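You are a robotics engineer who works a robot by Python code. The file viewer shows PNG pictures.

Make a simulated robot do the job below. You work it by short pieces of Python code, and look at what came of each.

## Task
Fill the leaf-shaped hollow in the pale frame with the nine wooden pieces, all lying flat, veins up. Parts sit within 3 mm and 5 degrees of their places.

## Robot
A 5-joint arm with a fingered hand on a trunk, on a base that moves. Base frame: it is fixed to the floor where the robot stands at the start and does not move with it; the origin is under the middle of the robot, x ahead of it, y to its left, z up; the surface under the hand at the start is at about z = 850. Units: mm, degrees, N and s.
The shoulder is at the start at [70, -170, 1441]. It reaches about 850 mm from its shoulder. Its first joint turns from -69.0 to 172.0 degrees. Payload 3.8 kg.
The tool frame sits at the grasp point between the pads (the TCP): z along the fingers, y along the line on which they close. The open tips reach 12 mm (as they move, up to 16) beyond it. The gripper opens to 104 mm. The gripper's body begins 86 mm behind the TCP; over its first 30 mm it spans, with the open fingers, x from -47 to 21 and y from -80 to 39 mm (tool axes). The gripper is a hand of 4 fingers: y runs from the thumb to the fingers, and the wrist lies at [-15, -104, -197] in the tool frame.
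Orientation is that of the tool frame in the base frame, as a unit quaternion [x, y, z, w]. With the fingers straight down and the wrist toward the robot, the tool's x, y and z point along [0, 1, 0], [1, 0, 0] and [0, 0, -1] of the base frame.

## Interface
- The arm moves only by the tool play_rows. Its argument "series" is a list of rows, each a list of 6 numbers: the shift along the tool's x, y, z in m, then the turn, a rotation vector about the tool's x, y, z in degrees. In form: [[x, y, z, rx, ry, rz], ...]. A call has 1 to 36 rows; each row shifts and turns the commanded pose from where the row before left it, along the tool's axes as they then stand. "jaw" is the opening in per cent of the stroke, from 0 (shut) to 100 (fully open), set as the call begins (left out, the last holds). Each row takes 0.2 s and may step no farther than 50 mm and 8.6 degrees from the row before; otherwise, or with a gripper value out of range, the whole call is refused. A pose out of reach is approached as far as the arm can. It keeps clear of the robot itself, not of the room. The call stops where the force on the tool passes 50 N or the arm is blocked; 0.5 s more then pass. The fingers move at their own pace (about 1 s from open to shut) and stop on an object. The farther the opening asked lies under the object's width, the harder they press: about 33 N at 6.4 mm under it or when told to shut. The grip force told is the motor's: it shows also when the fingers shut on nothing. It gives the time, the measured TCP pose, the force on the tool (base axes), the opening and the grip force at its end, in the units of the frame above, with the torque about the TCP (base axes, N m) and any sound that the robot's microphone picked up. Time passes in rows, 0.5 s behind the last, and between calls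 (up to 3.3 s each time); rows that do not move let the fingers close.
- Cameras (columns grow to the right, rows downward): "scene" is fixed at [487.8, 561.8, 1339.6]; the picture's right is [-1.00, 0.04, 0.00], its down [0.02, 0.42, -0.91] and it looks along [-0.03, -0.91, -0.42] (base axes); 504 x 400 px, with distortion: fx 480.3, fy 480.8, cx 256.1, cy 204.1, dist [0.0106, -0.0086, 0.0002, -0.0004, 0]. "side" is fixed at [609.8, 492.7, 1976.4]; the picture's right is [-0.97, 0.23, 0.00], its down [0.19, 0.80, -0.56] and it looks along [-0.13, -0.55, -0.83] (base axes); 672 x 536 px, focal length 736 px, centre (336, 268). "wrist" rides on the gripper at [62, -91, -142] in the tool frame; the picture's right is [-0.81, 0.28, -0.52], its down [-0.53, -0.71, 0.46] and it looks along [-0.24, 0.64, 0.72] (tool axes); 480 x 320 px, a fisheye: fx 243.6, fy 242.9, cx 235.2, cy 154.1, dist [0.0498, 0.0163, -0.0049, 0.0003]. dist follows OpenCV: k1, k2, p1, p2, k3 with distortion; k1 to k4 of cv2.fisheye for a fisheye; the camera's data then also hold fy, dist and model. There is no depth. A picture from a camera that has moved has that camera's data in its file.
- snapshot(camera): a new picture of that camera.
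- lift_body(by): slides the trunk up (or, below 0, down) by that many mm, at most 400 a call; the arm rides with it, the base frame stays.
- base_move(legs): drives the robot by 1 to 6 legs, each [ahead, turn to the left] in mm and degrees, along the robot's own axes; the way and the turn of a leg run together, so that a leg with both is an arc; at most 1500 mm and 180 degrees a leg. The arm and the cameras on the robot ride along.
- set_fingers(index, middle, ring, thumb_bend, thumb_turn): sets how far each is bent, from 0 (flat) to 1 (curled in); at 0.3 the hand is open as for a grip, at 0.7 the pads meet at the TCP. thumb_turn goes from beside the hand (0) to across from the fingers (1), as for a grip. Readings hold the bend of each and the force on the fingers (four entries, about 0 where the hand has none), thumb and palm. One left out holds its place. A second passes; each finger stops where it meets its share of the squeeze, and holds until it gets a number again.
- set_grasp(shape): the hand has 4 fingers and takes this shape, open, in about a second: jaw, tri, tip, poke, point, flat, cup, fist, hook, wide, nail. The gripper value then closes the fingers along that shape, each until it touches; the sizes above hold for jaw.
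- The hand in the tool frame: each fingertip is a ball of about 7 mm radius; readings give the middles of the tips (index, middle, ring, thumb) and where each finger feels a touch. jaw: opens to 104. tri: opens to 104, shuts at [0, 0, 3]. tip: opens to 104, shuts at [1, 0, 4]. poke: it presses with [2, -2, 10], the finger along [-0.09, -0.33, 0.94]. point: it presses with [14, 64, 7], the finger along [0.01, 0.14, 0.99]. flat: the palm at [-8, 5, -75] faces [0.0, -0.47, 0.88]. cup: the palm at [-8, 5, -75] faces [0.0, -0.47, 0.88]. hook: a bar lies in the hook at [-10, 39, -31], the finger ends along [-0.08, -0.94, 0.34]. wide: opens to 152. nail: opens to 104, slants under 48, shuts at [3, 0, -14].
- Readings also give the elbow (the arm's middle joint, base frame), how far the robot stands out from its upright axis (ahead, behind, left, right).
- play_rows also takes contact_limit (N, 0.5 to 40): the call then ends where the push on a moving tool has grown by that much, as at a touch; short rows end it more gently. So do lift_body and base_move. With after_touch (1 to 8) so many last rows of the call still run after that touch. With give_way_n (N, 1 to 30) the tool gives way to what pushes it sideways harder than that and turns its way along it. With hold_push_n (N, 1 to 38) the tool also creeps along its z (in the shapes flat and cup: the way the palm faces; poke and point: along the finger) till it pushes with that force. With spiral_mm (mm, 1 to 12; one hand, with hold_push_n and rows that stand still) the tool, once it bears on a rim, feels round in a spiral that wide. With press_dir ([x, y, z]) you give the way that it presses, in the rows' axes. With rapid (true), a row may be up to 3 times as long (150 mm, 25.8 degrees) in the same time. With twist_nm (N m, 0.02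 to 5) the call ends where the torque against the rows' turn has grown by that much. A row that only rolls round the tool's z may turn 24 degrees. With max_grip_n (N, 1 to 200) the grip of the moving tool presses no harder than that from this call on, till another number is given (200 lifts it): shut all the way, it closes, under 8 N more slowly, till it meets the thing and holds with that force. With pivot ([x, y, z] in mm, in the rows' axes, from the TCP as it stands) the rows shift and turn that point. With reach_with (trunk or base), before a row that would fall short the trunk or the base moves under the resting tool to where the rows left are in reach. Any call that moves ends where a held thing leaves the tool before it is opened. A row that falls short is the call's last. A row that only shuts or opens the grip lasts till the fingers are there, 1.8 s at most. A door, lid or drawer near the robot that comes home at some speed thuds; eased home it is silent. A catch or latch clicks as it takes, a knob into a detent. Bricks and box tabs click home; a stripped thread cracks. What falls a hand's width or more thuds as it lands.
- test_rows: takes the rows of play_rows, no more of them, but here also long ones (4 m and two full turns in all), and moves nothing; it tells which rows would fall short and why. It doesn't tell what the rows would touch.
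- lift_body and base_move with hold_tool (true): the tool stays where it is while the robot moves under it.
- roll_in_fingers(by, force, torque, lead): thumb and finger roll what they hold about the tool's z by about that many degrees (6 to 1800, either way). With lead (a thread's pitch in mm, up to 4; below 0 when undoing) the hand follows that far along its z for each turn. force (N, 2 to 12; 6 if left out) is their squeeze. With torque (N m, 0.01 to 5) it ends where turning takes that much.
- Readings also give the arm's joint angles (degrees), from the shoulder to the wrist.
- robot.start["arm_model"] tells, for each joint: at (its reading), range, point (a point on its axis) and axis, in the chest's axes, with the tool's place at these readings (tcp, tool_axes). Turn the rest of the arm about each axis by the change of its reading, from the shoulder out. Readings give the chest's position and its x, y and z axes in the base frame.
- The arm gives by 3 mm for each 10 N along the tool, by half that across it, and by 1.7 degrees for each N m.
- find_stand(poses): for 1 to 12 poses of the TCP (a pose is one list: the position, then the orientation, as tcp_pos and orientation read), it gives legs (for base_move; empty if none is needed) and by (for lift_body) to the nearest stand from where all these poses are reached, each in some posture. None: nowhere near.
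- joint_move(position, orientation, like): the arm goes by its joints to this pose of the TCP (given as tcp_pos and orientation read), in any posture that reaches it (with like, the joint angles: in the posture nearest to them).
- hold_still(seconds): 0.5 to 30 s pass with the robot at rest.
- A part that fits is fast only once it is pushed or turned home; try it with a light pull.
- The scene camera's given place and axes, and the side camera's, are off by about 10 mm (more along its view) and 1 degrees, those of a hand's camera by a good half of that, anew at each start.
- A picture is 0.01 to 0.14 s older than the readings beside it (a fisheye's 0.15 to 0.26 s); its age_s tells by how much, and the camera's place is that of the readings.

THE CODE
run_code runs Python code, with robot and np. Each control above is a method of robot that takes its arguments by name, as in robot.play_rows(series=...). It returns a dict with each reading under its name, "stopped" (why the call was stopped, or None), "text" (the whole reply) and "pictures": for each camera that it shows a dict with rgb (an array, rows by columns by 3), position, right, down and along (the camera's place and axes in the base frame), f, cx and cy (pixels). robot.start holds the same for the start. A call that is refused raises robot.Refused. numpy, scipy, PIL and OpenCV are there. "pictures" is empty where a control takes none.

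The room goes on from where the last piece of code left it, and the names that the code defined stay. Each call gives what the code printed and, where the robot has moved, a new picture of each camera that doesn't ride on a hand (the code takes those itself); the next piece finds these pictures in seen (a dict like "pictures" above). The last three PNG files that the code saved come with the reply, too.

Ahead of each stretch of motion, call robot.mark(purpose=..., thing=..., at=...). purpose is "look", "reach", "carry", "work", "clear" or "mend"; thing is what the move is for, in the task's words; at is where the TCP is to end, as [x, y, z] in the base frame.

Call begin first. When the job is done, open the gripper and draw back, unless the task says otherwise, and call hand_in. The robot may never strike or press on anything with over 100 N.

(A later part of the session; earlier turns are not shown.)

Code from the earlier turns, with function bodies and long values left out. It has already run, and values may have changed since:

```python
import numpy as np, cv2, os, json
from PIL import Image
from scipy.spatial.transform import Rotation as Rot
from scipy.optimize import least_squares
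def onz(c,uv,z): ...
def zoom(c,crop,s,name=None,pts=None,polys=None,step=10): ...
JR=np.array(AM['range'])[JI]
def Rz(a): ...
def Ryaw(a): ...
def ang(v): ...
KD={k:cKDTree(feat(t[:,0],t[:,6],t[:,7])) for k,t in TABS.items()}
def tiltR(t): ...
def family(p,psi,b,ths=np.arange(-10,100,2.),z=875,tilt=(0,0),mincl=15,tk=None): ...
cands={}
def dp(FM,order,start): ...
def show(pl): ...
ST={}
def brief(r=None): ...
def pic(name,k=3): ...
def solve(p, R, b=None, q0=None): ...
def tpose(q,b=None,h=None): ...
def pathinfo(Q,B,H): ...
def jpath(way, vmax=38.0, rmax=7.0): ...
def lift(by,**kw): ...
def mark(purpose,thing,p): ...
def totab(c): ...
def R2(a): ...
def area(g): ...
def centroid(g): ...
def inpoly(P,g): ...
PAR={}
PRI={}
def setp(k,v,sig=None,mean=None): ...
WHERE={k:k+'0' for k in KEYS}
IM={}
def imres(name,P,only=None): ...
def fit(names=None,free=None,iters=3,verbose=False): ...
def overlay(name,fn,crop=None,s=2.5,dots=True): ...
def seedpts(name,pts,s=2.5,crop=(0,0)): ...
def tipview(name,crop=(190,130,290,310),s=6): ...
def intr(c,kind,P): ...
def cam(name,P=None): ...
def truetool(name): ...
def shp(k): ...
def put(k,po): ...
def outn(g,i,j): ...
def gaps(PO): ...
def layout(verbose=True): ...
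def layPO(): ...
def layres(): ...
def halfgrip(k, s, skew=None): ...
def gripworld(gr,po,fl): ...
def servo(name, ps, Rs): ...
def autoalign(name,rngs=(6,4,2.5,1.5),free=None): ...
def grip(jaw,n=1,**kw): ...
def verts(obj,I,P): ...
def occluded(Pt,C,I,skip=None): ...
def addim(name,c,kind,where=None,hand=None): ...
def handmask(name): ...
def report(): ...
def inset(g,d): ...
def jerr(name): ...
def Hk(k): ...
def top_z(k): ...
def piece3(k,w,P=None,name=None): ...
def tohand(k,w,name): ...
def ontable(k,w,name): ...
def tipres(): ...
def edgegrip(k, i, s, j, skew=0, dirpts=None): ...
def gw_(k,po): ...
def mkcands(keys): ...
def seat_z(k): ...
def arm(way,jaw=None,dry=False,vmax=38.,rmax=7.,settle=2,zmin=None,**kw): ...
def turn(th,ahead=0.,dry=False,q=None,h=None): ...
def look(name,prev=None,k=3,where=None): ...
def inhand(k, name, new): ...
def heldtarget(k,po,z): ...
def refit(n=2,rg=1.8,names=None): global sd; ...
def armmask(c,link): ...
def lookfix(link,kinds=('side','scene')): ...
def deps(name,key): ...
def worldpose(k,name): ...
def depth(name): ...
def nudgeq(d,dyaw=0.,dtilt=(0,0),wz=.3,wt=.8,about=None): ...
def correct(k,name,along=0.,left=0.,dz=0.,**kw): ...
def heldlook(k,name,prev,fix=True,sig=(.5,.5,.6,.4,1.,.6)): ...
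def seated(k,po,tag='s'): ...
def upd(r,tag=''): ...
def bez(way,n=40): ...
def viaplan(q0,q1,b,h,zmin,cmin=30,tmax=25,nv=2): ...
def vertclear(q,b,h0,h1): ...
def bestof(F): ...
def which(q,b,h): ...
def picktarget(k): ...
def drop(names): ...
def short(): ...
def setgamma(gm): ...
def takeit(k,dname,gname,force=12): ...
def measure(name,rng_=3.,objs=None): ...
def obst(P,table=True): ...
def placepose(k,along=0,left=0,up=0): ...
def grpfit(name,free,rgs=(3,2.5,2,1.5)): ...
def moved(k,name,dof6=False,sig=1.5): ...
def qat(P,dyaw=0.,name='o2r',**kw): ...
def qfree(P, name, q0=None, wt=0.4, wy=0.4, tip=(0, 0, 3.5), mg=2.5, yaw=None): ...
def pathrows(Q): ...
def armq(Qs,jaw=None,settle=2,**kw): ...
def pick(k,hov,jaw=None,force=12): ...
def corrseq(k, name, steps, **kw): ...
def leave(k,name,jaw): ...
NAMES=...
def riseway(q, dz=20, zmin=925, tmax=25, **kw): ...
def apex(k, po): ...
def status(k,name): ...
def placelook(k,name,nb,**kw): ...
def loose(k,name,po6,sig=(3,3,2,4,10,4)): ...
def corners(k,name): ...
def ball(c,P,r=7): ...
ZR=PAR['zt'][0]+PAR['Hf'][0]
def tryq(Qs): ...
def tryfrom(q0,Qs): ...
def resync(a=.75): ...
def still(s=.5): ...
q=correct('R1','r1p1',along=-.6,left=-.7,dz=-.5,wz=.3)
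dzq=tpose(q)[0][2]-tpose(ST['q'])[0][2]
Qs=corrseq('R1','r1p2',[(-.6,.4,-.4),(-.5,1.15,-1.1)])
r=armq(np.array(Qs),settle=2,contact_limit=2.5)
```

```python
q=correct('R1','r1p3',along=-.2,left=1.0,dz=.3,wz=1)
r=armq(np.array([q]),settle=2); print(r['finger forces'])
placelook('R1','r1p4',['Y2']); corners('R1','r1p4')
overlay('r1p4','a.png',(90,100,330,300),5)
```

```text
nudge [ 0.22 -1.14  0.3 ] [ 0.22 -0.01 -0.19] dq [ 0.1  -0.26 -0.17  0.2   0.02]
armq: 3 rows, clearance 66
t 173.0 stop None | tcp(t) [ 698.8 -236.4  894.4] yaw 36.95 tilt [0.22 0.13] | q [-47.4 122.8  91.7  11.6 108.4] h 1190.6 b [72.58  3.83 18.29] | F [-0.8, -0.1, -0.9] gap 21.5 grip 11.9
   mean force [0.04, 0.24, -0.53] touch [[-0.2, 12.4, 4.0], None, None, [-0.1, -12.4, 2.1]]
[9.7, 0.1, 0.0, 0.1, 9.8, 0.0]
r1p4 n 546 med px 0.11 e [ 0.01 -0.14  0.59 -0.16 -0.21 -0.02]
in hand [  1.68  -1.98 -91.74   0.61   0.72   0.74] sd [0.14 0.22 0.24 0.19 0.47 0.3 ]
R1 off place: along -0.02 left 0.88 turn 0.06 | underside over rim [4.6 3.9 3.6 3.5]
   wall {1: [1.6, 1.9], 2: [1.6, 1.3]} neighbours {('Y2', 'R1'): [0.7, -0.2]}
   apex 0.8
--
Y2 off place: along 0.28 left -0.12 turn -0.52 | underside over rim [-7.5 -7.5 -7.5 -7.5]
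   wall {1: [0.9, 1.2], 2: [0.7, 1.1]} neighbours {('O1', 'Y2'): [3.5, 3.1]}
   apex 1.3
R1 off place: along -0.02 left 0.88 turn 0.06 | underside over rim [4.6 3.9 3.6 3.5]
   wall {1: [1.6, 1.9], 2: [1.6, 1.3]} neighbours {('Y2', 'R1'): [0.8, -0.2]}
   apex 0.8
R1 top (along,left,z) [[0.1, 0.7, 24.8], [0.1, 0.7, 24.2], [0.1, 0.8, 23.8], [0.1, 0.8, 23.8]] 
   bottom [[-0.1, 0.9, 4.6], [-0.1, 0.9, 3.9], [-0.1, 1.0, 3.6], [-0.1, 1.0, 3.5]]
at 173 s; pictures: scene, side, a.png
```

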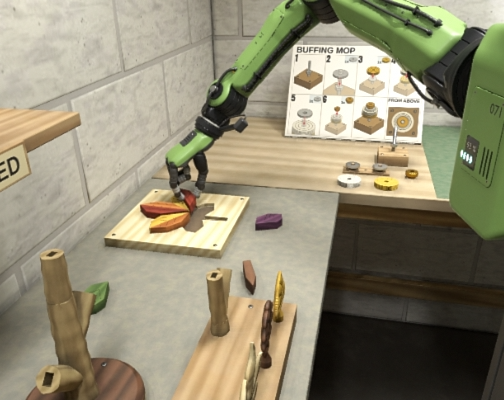

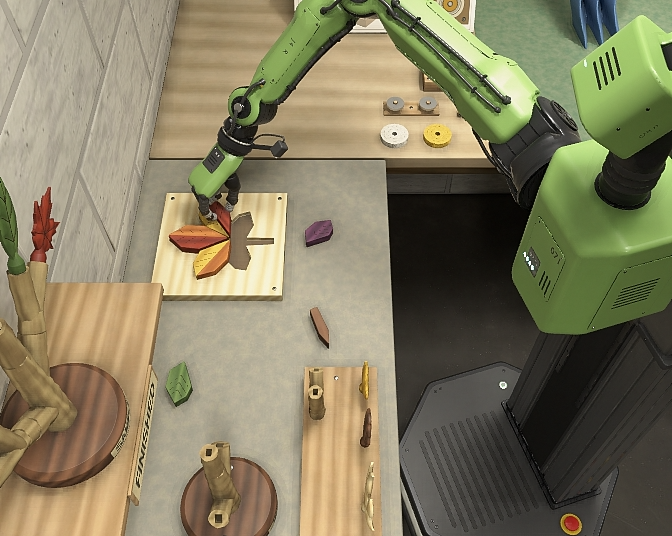

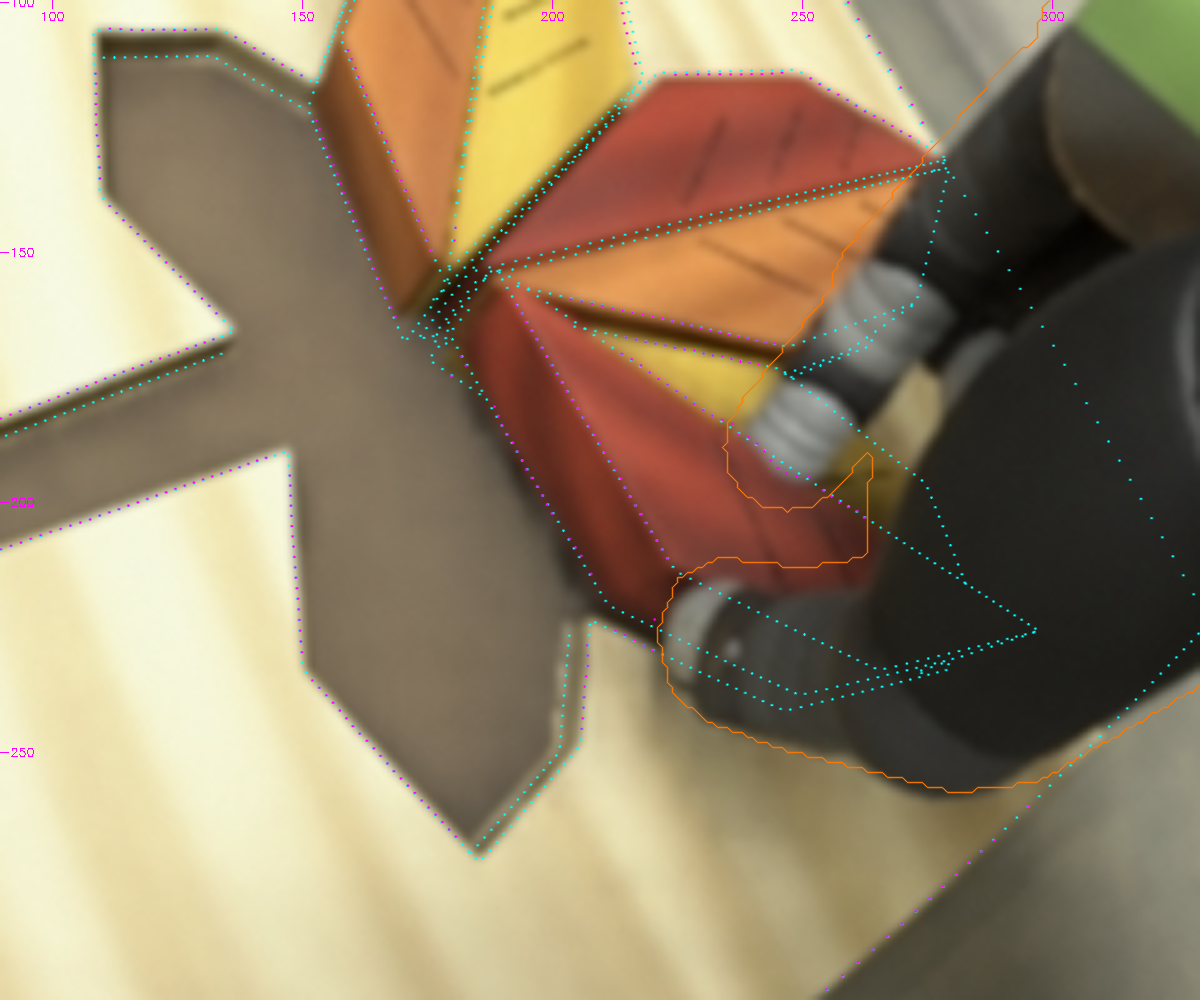

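```python
leave('R1','r1p4',29)
look('r1r'); autoalign('r1r',(3,2,1.5)); lookfix('r1r'); f=loose('R1','r1r',np.r_[PAR['po_'+WHERE['R1']][:3],0,0,0],(2,2,2,3,5,3)); f2=moved('Y2','r1r',sig=1); grpfit('r1r',[f,f2],(4,3,2.5,2,1.5)); status('R1','r1r'); status('Y2','r1r'); corners('R1','r1r')
overlay('r1r','a.png',(90,100,330,300),5); overlay('r1r_side','b.png',(150,170,290,290),8); overlay('r1r_scene','c.png',(120,160,240,250),9)
```

```text
t 174.3 stop None | tcp(t) [ 698.9 -236.5  894.2] yaw 36.88 tilt [-0.03  0.57] | q [-47.1 122.5  91.5  12.3 108.5] h 1190.6 b [72.58  3.83 18.29] | F [-0.3, 0.0, -0.1] gap 31.5 grip 0.0
   tips [-0.4, 21.9, 4.0] [0.1, -23.4, 2.0] [0.1, 0.0, 0.0, 0.0, 0.0, 0.0] {}
r1r n 538 med px 0.16 e [ 0.15  0.    0.22 -0.23 -0.19 -0.01]
R1 off place: along -1.96 left 0.49 turn 0.22 | underside over rim [-6.8 -7.1 -7.1 -6.9]
   wall {1: [1.4, 1.8], 2: [2.6, 2.4]} neighbours {('Y2', 'R1'): [2.4, -0.1]}
   apex 2.4
Y2 off place: along 0.12 left 0.23 turn -1.16 | underside over rim [-7.5 -7.5 -7.5 -7.5]
   wall {1: [0.5, 1.1], 2: [0.6, 1.4]} neighbours {('Y2', 'R1'): [2.5, 0.1], ('O1', 'Y2'): [2.5, 2.7]}
   apex 1.4
R1 top (along,left,z) [[-2.0, 0.1, 13.4], [-1.9, 0.3, 13.1], [-1.9, 0.4, 13.2], [-2.0, 0.5, 13.4]] 
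   bottom [[-2.0, 0.3, -6.8], [-1.9, 0.5, -7.1], [-1.9, 0.6, -7.1], [-2.0, 0.7, -6.9]]
at 174 s; pictures: scene, side, a.png, b.png, c.png
```

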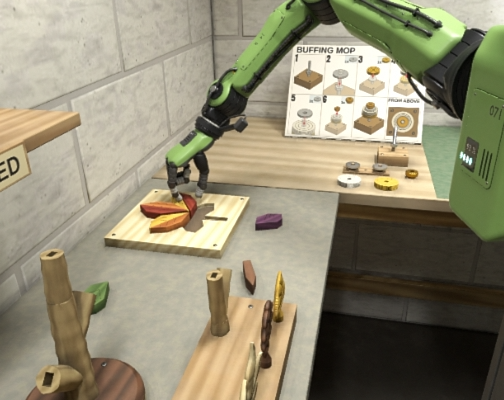

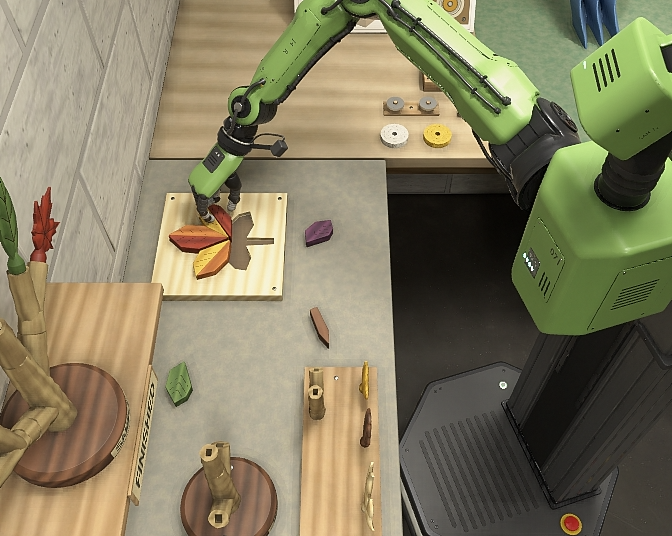

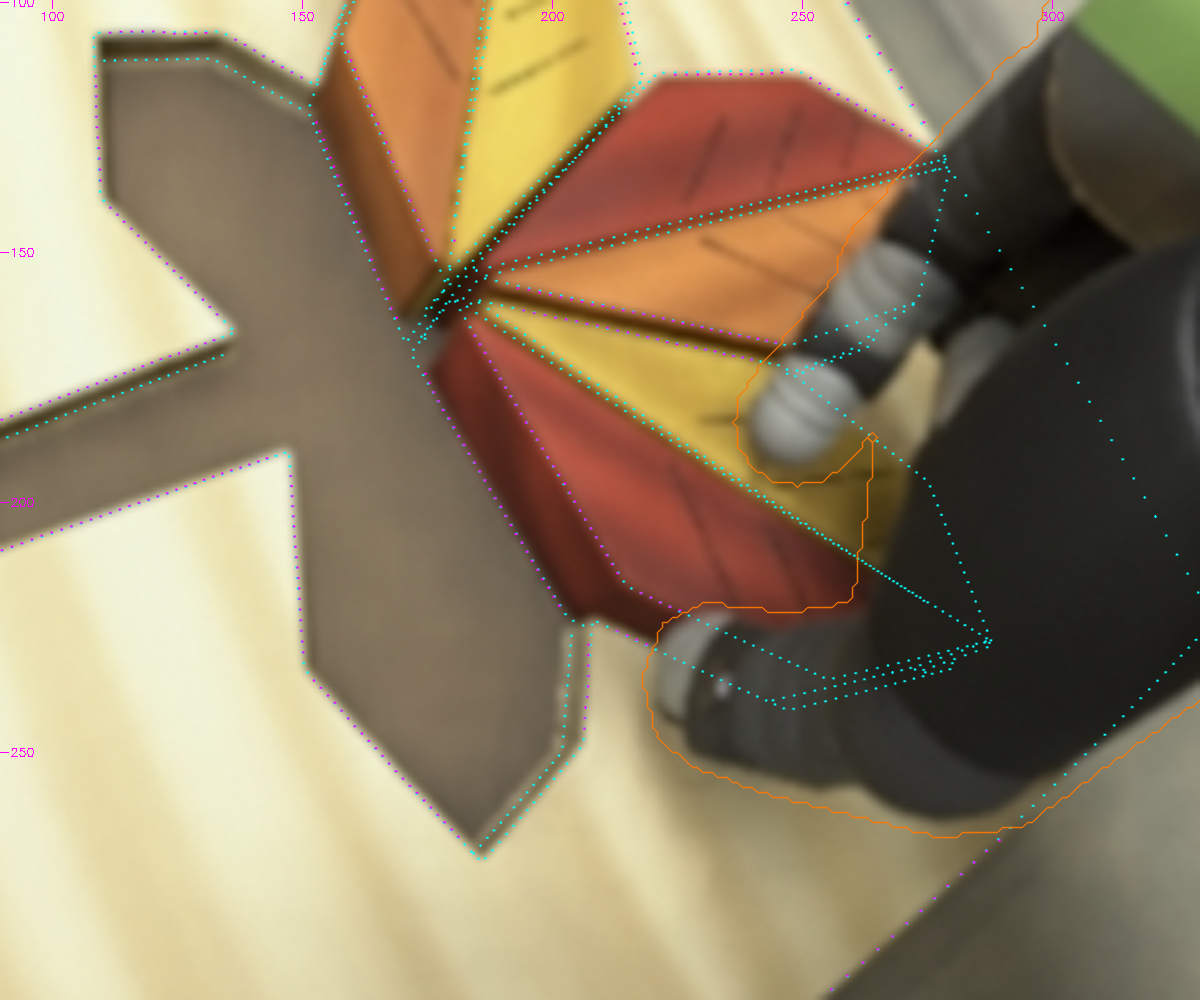

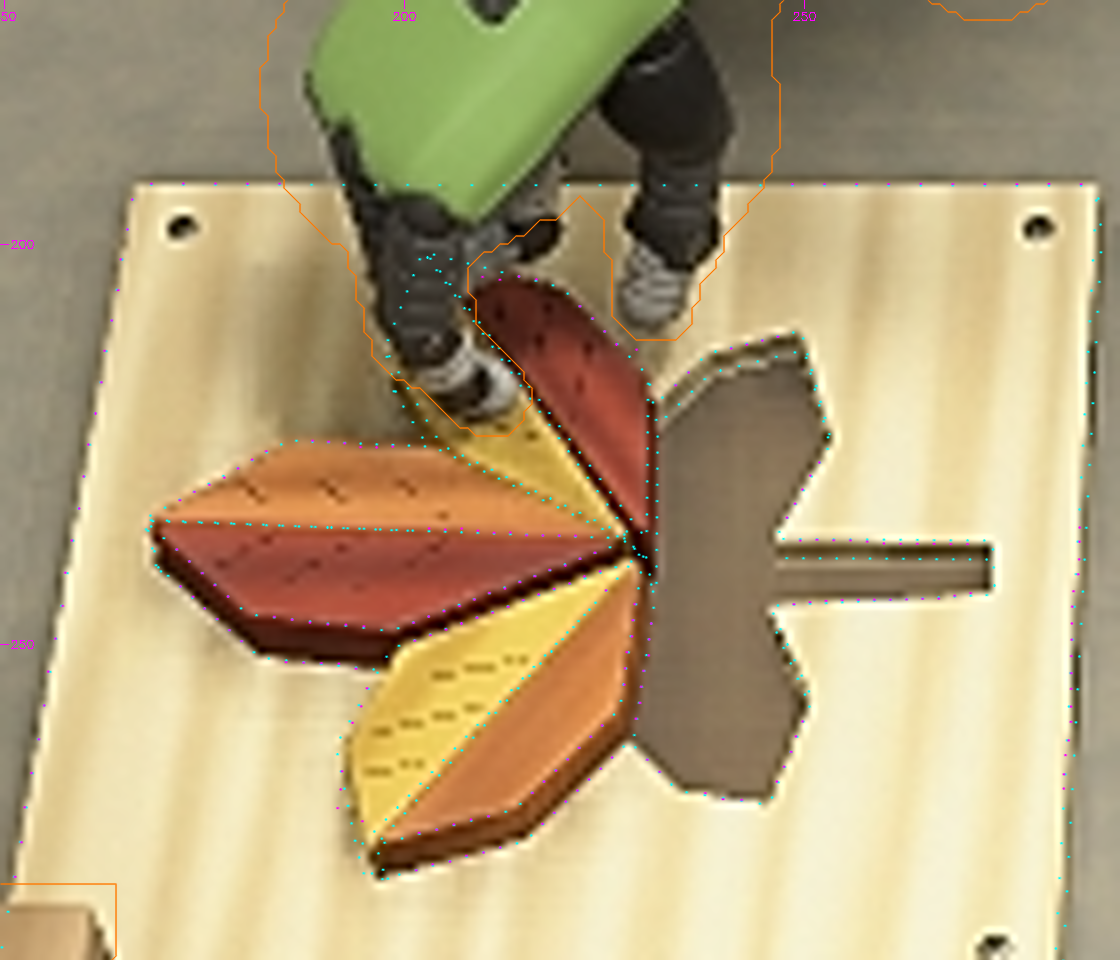

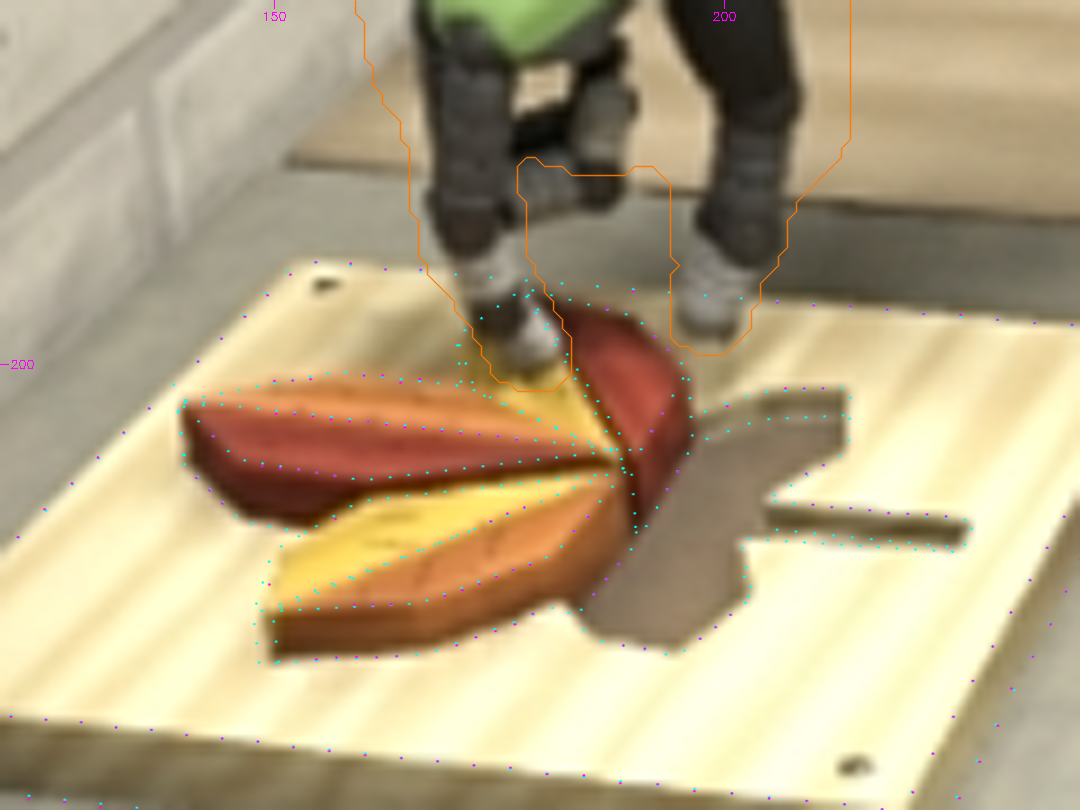

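```python
x=PAR['po_'+WHERE['R1']]; x[3:]=0; PRI['po_'+WHERE['R1']]=(x.copy(),np.array([3,3,3,1e-3,1e-3,1e-3]))
print(list(KD))
mkcands(['G','P','S']); _,p1,a1,p2,a2,_=cands['G']; print(p1,a1,p2,a2); print(put('G',PAR['po_G0'][:3]).round(1))
for tl in [(0,0),(0,-10),(0,-20)]:
    print('tilt',tl)
    F=family(p1,a1,ST['b'][:2],ths=np.arange(36,80,2.),z=870,tilt=tl,mincl=5); print(F[:,2:].round(1))
    F=family(p2,a2,ST['b'][:2],ths=np.arange(20,60,2.),z=883,tilt=tl); print(F[:,2:].round(1))
```

```text
[(0, 0), (0, 20), (0, -20), (10, 0), (-10, 0), (0, 35), (0, -35)]
[739.98 101.11] 113.51402626735103 [ 661.29 -222.92] -82.8223568020282
[[735.   61.7]
 [757.9  78.5]
 [760.9 107.9]
 [742.1 137.8]
 [723.8 125.3]
 [717.6 107.8]]
tilt (0, 0)
[[  50.  1044.   -42.5  127.1   67.3   65.2   77.7   15.6   19.9    0.6    4.6]
 [  50.   871.2  -31.9  134.8   52.5   87.    88.8   15.    12.2    0.6    4.6]
 [  52.  1092.9  -46.3  123.    68.2   60.9   74.2   15.6   19.7    0.4    2.8]
 [  54.  1126.   -48.9  119.6   68.1   58.5   71.7   15.6   17.1    0.3    2.2]
 [  56.  1151.8  -51.   116.4   67.5   57.    69.6   15.6   15.     0.3    1.9]
 [  58.  1173.3  -52.6  113.3   66.7   56.    67.8   15.6   13.4    0.3    1.7]
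 [  60.  1191.6  -54.   110.3   65.7   55.4   66.2   15.6   12.     0.3    1.6]
 [  62.  1207.6  -55.2  107.5   64.6   55.    64.8   15.6   10.8    0.3    1.4]
 [  64.  1221.8  -56.2  104.6   63.3   54.9   63.4   15.6    9.8    0.3    1.4]
 [  66.  1234.4  -57.   101.9   62.    55.    62.2   15.6    9.     0.3    1.3]
 [  68.  1245.7  -57.8   99.2   60.6   55.2   61.    15.6    8.2    0.3    1.3]
 [  70.  1255.9  -58.4   96.5   59.    55.6   60.    15.6    7.6    0.3    1.2]
 [  72.  1265.1  -58.9   93.9   57.4   56.1   59.    15.6    7.1    0.3    1.2]
 [  74.  1273.4  -59.3   91.3   55.7   56.8   58.    15.6    6.7    0.3    1.2]
 [  76.  1280.9  -59.6   88.8   53.9   57.6   57.2   15.6    6.4    0.3    1.2]
 [  78.  1287.6  -59.9   86.3   52.    58.5   56.3   15.6    6.1    0.3    1.2]]
[[  30.  1330.5    8.4   36.2   89.6 -109.9  103.5   56.     5.1    0.4    2.5]
 [  32.  1376.3    5.9   35.4   82.9 -102.3  106.8   56.    12.7    0.4    1.9]
 [  34.  1413.7    4.5   34.7   76.3  -95.7  109.3   56.    19.3    0.3    1.5]
 [  36.  1445.9    3.8   34.1   69.6  -89.7  111.5   56.    25.3    0.3    1.3]]
tilt (0, -10)
[[  46.  1018.7  -36.3  130.    76.6   54.4   73.9   43.8   17.     0.7    5.6]
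 [  46.   876.3  -27.1  136.8   65.    72.3   83.4   30.7   10.2    0.7    5.6]
 [  48.  1080.9  -41.2  125.1   78.3   48.5   69.2   43.8   21.9    0.4    2.9]
 [  50.  1119.5  -44.3  121.2   78.3   45.5   66.    43.8   21.7    0.3    2.2]
 [  52.  1149.   -46.7  117.6   77.8   43.6   63.5   43.8   19.3    0.3    1.8]
 [  54.  1173.4  -48.5  114.3   77.1   42.4   61.4   43.8   17.5    0.3    1.6]
 [  56.  1194.2  -50.1  111.1   76.1   41.6   59.4   43.8   15.9    0.3    1.4]
 [  58.  1212.6  -51.4  108.    74.9   41.1   57.7   43.8   14.6    0.2    1.3]
 [  60.  1229.   -52.5  104.9   73.7   40.9   56.1   43.8   13.5    0.2    1.2]
 [  62.  1243.7  -53.4  102.    72.3   40.9   54.6   43.8   12.6    0.2    1.1]
 [  64.  1257.2  -54.1   99.1   70.8   41.    53.2   43.8   11.9    0.2    1.1]
 [  66.  1269.6  -54.8   96.2   69.3   41.4   51.9   43.8   11.2    0.2    1.1]
 [  68.  1281.   -55.3   93.4   67.6   41.8   50.7   43.8   10.7    0.2    1. ]
 [  70.  1291.5  -55.7   90.7   65.9   42.4   49.5   43.8   10.3    0.2    1. ]
 [  72.  1301.2  -56.    88.    64.    43.2   48.4   43.8   10.     0.2    1. ]
 [  74.  1310.2  -56.2   85.4   62.1   44.    47.4   43.8    9.8    0.2    1. ]
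 [  76.  1318.6  -56.4   82.8   60.    45.    46.5   43.8    9.6    0.2    1. ]
 [  78.  1326.3  -56.4   80.3   57.8   46.1   45.6   43.8    9.6    0.2    1. ]]
[[  32.  1351.7   12.9   35.5   78.  -111.    97.    56.8    4.     0.4    2.5]
 [  34.  1399.9   11.5   34.4   69.6 -102.5   99.9   56.8   12.5    0.4    1.9]
 [  36.  1437.7   11.3   33.7   61.3  -95.1  102.    56.8   19.9    0.3    1.5]]
tilt (0, -20)
[[  44.  1032.   -33.5  128.2   86.5   40.1   66.3   42.    18.8    0.5    4. ]
 [  46.  1086.4  -37.9  123.2   87.4   35.3   61.6   42.    23.8    0.3    2.5]
 [  48.  1123.6  -40.9  119.    87.2   32.6   58.2   42.    25.1    0.3    1.9]
 [  50.  1153.   -43.2  115.2   86.6   30.9   55.4   42.    22.8    0.3    1.6]
 [  52.  1177.9  -45.   111.6   85.6   29.7   52.9   42.    21.     0.2    1.4]
 [  54.  1199.6  -46.5  108.1   84.5   29.1   50.7   42.    19.5    0.2    1.3]
 [  56.  1219.   -47.7  104.7   83.2   28.7   48.6   42.    18.3    0.2    1.2]
 [  58.  1236.5  -48.7  101.5   81.8   28.6   46.7   42.    17.3    0.2    1.1]
 [  60.  1252.6  -49.6   98.3   80.2   28.7   44.9   42.    16.4    0.2    1.1]
 [  62.  1267.6  -50.3   95.2   78.6   29.    43.3   42.    15.7    0.2    1. ]
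 [  64.  1281.5  -50.8   92.2   76.8   29.5   41.7   42.    15.2    0.2    1. ]
 [  66.  1294.5  -51.2   89.2   74.9   30.1   40.3   42.    14.8    0.2    0.9]
 [  68.  1306.8  -51.5   86.3   72.9   30.9   38.9   42.    14.5    0.2    0.9]
 [  70.  1318.3  -51.7   83.5   70.8   31.8   37.6   42.    14.3    0.2    0.9]
 [  72.  1329.2  -51.8   80.7   68.5   32.8   36.4   42.    14.2    0.2    0.9]
 [  74.  1339.6  -51.8   78.    66.1   34.    35.2   42.    14.2    0.2    0.9]
 [  76.  1349.3  -51.6   75.4   63.6   35.3   34.2   42.    14.4    0.2    0.9]
 [  78.  1358.6  -51.4   72.8   61.    36.7   33.2   42.    14.6    0.2    0.9]]
[[  36.  1394.3   17.3   35.3   59.2 -106.    92.3   55.     9.     0.4    2.1]
 [  38.  1431.4   17.9   34.5   49.6  -98.    94.1   55.    17.     0.3    1.6]
 [  40.  1458.6   19.3   34.3   40.2  -90.8   95.2   55.    24.2    0.3    1.4]]
at 174 s; pictures: none, as the robot has not moved
```

```python
zoom(IM['r1r']['c'],(160,138,205,183),22,'a.png',step=5)
print(piece3('R1',WHERE['R1'],None,'r1r')[0].round(1), layPO()['R1'])
```

```text
[[ 677.3 -185.8  884.3]
 [ 681.4 -234.   884.3]
 [ 704.5 -260.5  884.3]
 [ 738.1 -270.8  884.3]] [ 701.48 -237.08  -54.88]
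at 174 s; pictures: a.png
```

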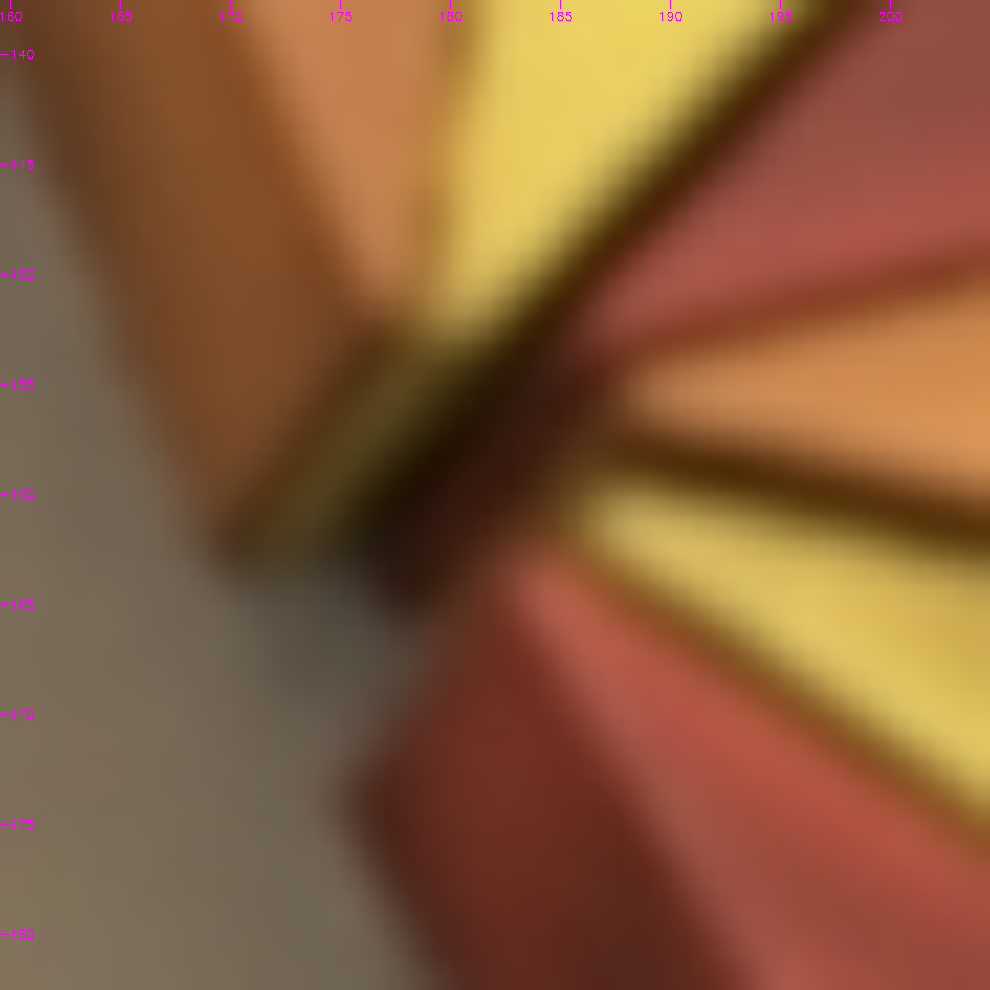

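```python
T1={'O2':[(176.5,152.0),(178.8,152.6)],'Y1':[(179.5,153),(181.8,152.6)],'R2':[(184.8,152.2),(186.3,154.2)],'O1':[(187.3,154.4),(187.8,156.9)],'Y2':[(186.2,159.3),(185.2,161.5)],'R1':[(183.8,161.6),(181.8,163.0)]}
c=cam('r1r'); C0_=np.array([676.8,-185.9])
for k in T1:
    P_=onz(c,np.array(T1[k]),seat_z(k))[:,:2]; print(k,P_.round(1).tolist(),'radius',np.linalg.norm(P_.mean(0)-C0_).round(1))
print('R1 bottom corner',onz(c,np.array([(175.0,174.0)]),ZR-PAR['D'][0]).round(1),'O2 bottom',onz(c,np.array([(169.5,162.5)]),ZR-PAR['D'][0]).round(1))
```

```text
O2 [[677.6, -179.5], [679.2, -180.5]] radius 6.1
Y1 [[680.1, -180.6], [682.0, -180.8]] radius 6.7
R2 [[681.8, -182.8], [682.2, -184.6]] radius 5.6
O1 [[683.7, -184.5], [683.2, -186.5]] radius 6.7
Y2 [[682.5, -187.1], [680.8, -188.5]] radius 5.2
R1 [[679.6, -188.3], [677.5, -188.9]] radius 3.2
R1 bottom corner [[ 679.1 -189.3  864.1]] O2 bottom [[ 679.  -178.7  864.1]]
at 174 s; pictures: none, as the robot has not moved
```

```python
thO=np.array([-.2,-59.9,2.4]); inO=np.array([-.5,57.9,1.4]); zb=ZR+11
off=truetool('r1r')[0]-tpose(ST['q'])[0]; print(off)
for yw in (37,45,55,70,90):
    qb=qfree(np.r_[668,-182.5,zb],'r1r',tip=thO,yaw=yw,wy=.3); pp_,RR_=tpose(qb)
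    print(yw,'   index',(pp_+off+RR_@inO).round(1),'tcp',(pp_+off).round(0),'mid',(pp_+off+RR_@[-12,30,-23]).round(0),'ring',(pp_+off+RR_@[-35,30,-23]).round(0),'clear',pathinfo(np.array([qb,qb]),ST['b'],ST['h'])[0].min().round(0))
```

```text
[1.6  0.93 1.07]
  q [-55.8 144.5  96.6  -6.  133.9] miss [-0. -0.  0.] turned [-6.7  0.2 -9.9]
37    index [ 772.9 -129.4  876. ] tcp [ 721. -155.  881.] mid [ 754. -149.  903.] ring [ 764. -170.  905.] clear 53.0
  q [-55.6 144.5  97.6  -7.7 132.8] miss [-0.1 -0.1  0.1] turned [ -7.2  -1.5 -17.2]
45    index [ 772.4 -128.3  877.4] tcp [ 721. -154.  882.] mid [ 753. -148.  904.] ring [ 764. -168.  907.] clear 54.0
  q [-55.4 144.5  98.5  -9.3 131.9] miss [-0.1 -0.1  0.1] turned [ -7.4  -3.2 -26.7]
55    index [ 771.9 -127.4  878.7] tcp [ 721. -154.  883.] mid [ 752. -147.  906.] ring [ 763. -167.  909.] clear 55.0
  q [-55.2 144.5  99.4 -10.9 131. ] miss [-0.2 -0.2  0.2] turned [ -7.2  -5.4 -41.3]
70    index [ 771.4 -126.6  879.9] tcp [ 720. -154.  883.] mid [ 751. -146.  907.] ring [ 762. -166.  910.] clear 55.0
  q [-55.  144.5 100.1 -12.1 130.3] miss [-0.3 -0.4  0.2] turned [ -6.3  -7.7 -60.8]
90    index [ 770.9 -126.   880.9] tcp [ 720. -153.  884.] mid [ 751. -146.  908.] ring [ 762. -165.  911.] clear 56.0
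at 174 s; pictures: none, as the robot has not moved
```

```python
def qtip(P,b,h,off,tip,yaw,q0,wt=.4,wy=.3,tilt=(0,0),mg=2.5):
    Rn=Rz(yaw)@tiltR(tilt)
    def f(q):
        pp,RR=tpose(q,b,h); return np.r_[(pp+RR@tip+off-P)*3,Rot.from_matrix(RR@Rn.T).as_rotvec(degrees=True)*[wt,wt,wy]]
    s=least_squares(f,np.clip(q0,JR[:,0]+mg+.01,JR[:,1]-mg-.01),bounds=(JR[:,0]+mg,JR[:,1]-mg)); return s.x
for th,hh,yw in ((26.3,1205,45),(26.3,1190,45),(26.3,1205,60),(29,1205,60),(29,1205,75),(32,1205,80)):
    bb=np.r_[ST['b'][:2],th]; qb=qtip(np.r_[668,-182.5,zb],bb,hh,off,thO,yw,ST['q']); pp_,RR_=tpose(qb,bb,hh)
    print(th,hh,yw,'q',qb.round(0),'yaw %.0f'%ang(RR_[:,1]),'tilt',Rot.from_matrix(Ryaw(ang(RR_[:,1])).T@RR_).as_rotvec(degrees=True)[:2].round(0),'index',(pp_+off+RR_@inO).round(0),'tcp',(pp_+off).round(0),'mid',(pp_+off+RR_@[-12,30,-23]).round(0),'from',(tpose(ST['q'],bb,hh)[0]+off).round(0))
```

```text
26.3 1205 45 q [-50. 124.  97.   3. 109.] yaw 43 tilt [ 2. -2.] index [ 755. -103.  880.] tcp [ 712. -142.  883.] mid [ 742. -129.  906.] from [ 727. -147.  909.]
26.3 1190 45 q [-47. 120.  95.  10. 106.] yaw 46 tilt [-1.  1.] index [750. -98. 885.] tcp [ 709. -139.  886.] mid [ 739. -126.  909.] from [ 727. -147.  894.]
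26.3 1205 60 q [-52. 127.  96.   8. 100.] yaw 55 tilt [ 6. -5.] index [735. -87. 872.] tcp [ 702. -133.  879.] mid [ 729. -113.  900.] from [ 727. -147.  909.]
29 1205 60 q [-48. 116.  92.  19.  92.] yaw 60 tilt [-0.  1.] index [726. -80. 884.] tcp [ 697. -130.  885.] mid [ 723. -110.  908.] from [ 733. -116.  909.]
29 1205 75 q [-48. 118.  92.  25.  81.] yaw 74 tilt [ 1. -2.] index [700. -69. 881.] tcp [ 684. -125.  884.] mid [703. -98. 907.] from [ 733. -116.  909.]
32 1205 80 q [-49. 114.  84.  41.  78.] yaw 81 tilt [-2.  5.] index [686. -66. 887.] tcp [ 677. -123.  887.] mid [695. -96. 910.] from [739. -81. 909.]
at 174 s; pictures: none, as the robot has not moved
```

```python
p,R=truetool('r1r'); mark('clear',NAMES['R1'],p+[0,0,15])
lift(14.); 
mark('reach',NAMES['R1'],np.array([689,-127,886.]))
turn(29.); resync(.5)
look('r1s'); autoalign('r1s',(5,3,2,1.5)); off=truetool('r1s')[0]-tpose(ST['q'])[0]; print('off',off)
lookfix('r1s'); fs=[moved(k,'r1s',sig=1.) for k in ('R1','Y2','O1','R2','Y1','O2')]; grpfit('r1s',fs)
for k in ('R1','Y2','O1','R2','Y1','O2'): status(k,'r1s')
qa=qtip(np.r_[667.5,-182.5,ZR+30],ST['b'],ST['h'],off,thO,68,ST['q'],wt=.2); qb=qtip(np.r_[667.5,-182.5,zb],ST['b'],ST['h'],off,thO,68,qa,tilt=(2,0))
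Q=np.vstack([jpath([ST['q'],qa],vmax=25)[1:],(qa+qb)/2,qb])
for q in Q:
    pp_,RR_=tpose(q); print((pp_+off+RR_@inO).round(0),(pp_+off+RR_@thO).round(0),round(ang(RR_[:,1])))
overlay('r1s','a.png'); overlay('r1s_side','b.png',(150,170,290,290),8)
```

```text
t 175.2 stop None | tcp(t) [ 698.  -237.4  908.9] yaw 36.95 tilt [-0.03  0.57] | q [-47.2 122.4  91.6  12.1 108.4] h 1204.6 b [72.6   3.81 18.29] | F [0.2, 0.3, -0.1] gap 31.7 grip 0.0
turn 10.7: clearance 70, tcp [ 698. -237.  908.] [ 732. -117.  908.]
t 176.9 stop None | tcp(t) [ 732.3 -118.6  908.2] yaw 47.48 tilt [0.01 0.26] | q [-47.2 122.5  91.7  11.8 108.2] h 1204.6 b [72.32  2.83 28.88] | F [-1.0, 0.6, -0.2] gap 31.7 grip 0.0
resync [-47.19 122.32  91.81  11.62 108.13]
r1s n 390 med px 0.13 e [-0.09  0.63 -0.02 -0.1  -0.28 -0.12]
off [0.92 0.93 0.02]
R1 off place: along -1.62 left 0.24 turn -0.07 | underside over rim [-7.5 -7.5 -7.5 -7.5]
   wall {1: [1.2, 1.4], 2: [2.1, 1.7]} neighbours {('Y2', 'R1'): [2.3, 0.2]}
   apex 2.5
Y2 off place: along -0.04 left 0.08 turn -1.27 | underside over rim [-7.5 -7.5 -7.5 -7.5]
   wall {1: [0.6, 1.3], 2: [0.9, 1.7]} neighbours {('Y2', 'R1'): [2.3, 0.2], ('O1', 'Y2'): [2.3, 2.4]}
   apex 1.3
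O1 off place: along 0.46 left 1.03 turn -1.27 | underside over rim [-7.5 -7.5 -7.5 -7.5]
   wall {1: [2.4, 1.6], 2: [1.1, 0.2]} neighbours {('O1', 'R2'): [0.6, 1.2], ('O1', 'Y2'): [2.3, 2.4]}
   apex 1.9
R2 off place: along 0.55 left 0.42 turn -1.01 | underside over rim [-7.5 -7.5 -7.5 -7.5]
   wall {1: [0.2, 0.9], 2: [0.3, 1.0]} neighbours {('O1', 'R2'): [0.6, 1.2], ('R2', 'Y1'): [2.9, 2.7]}
   apex 1.2
Y1 off place: along 0.98 left 1.19 turn -1.25 | underside over rim [-7.5 -7.5 -7.5 -7.5]
   wall {1: [1.8, 1.5], 2: [0.8, 0.0]} neighbours {('Y1', 'O2'): [-0.6, 0.8], ('R2', 'Y1'): [2.9, 2.7]}
   apex 0.4
O2 off place: along 0.69 left -0.02 turn -0.51 | underside over rim [-7.5 -7.5 -7.5 -7.5]
   wall {1: [0.7, 1.0], 2: [0.4, 1.0]} neighbours {('Y1', 'O2'): [-0.6, 0.8]}
   apex 2.2
[767. -75. 906.] [ 690. -164.  905.] 49
[757. -74. 905.] [ 686. -168.  904.] 53
[742. -74. 903.] [ 679. -173.  903.] 58
[727. -73. 904.] [ 673. -178.  902.] 63
[716. -73. 904.] [ 669. -181.  902.] 67
[711. -73. 905.] [ 668. -182.  902.] 68
[712. -73. 892.] [ 668. -182.  892.] 68
[712. -74. 879.] [ 667. -183.  883.] 68
at 177 s; pictures: scene, side, a.png, b.png
```

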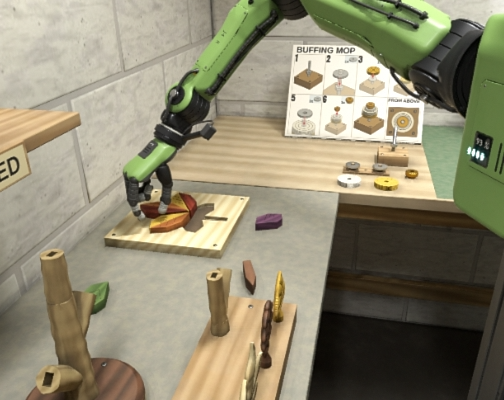

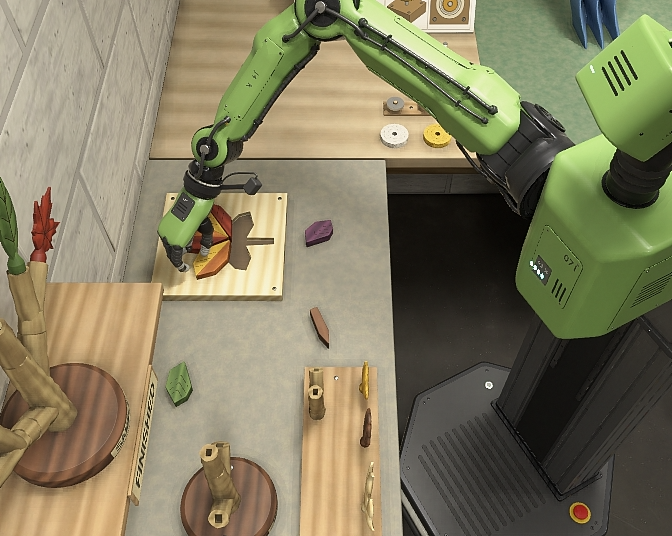

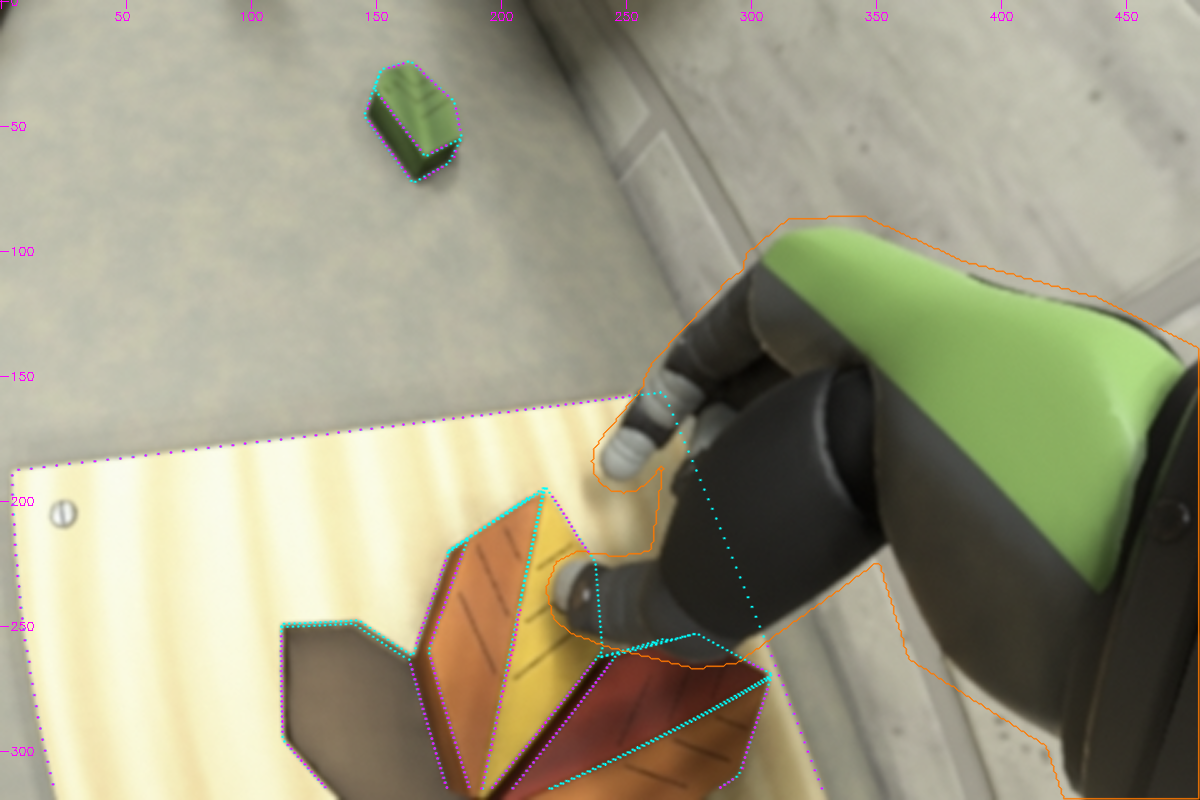

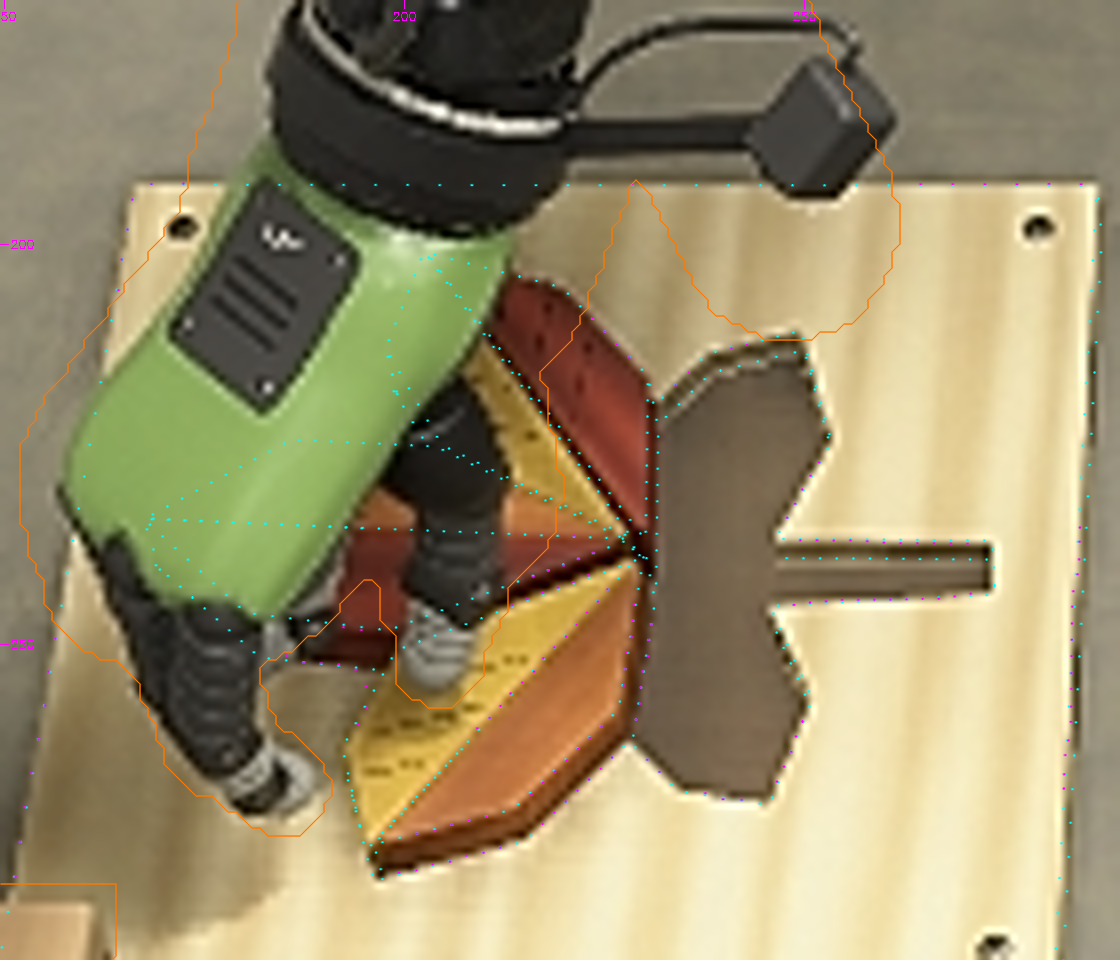

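```python
qa=qtip(np.r_[666,-182.5,ZR+29],ST['b'],ST['h'],off,thO,68,ST['q'],wt=.2); qb=qtip(np.r_[666.5,-182.5,zb],ST['b'],ST['h'],off,thO,68,qa,tilt=(-4,0))
Q=np.vstack([jpath([ST['q'],qa],vmax=25)[1:],(qa+qb)/2,qb])
for q in Q[-3:]:
    pp_,RR_=tpose(q); print((pp_+off+RR_@inO).round(0),(pp_+off+RR_@thO).round(0),round(ang(RR_[:,1])))
assert (pp_+off+RR_@inO)[2]>ZR+11
armq(Q,jaw=100,settle=3)
look('r1u'); autoalign('r1u',(4,3,2,1.5)); pt,Rt=truetool('r1u'); tp=np.array(ST['r']['fingertips'])
print('index',pt+Rt@tp[0],'thumb',pt+Rt@tp[3],ZR)
overlay('r1u','a.png',crop=(120,120,360,320),s=5); Image.fromarray(tipview('r1u',(160,180,300,320),7)).save('b.png')
```

```text
[710. -73. 904.] [ 666. -182.  901.] 68
[711. -74. 897.] [ 666. -183.  891.] 68
[713. -74. 891.] [ 666. -183.  883.] 67
armq: 11 rows, clearance 63
t 179.1 stop None | tcp(t) [ 688.2 -127.6  889.5] yaw 67.27 tilt [-3.26 -1.81] | q [-45.2 113.5  93.8  20.9  83.6] h 1204.6 b [72.56  3.09 28.84] | F [-0.6, -0.4, 0.4] gap 96.3 grip 0.0
   mean force [0.19, -0.05, 0.28] touch None
r1u n 364 med px 0.11 e [ 0.25  0.38 -0.29  0.01 -0.1  -0.09]
index [711.28 -76.34 888.23] thumb [ 665.89 -183.27  882.41] 871.6382412656671
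at 181 s; pictures: scene, side, a.png, b.png
```

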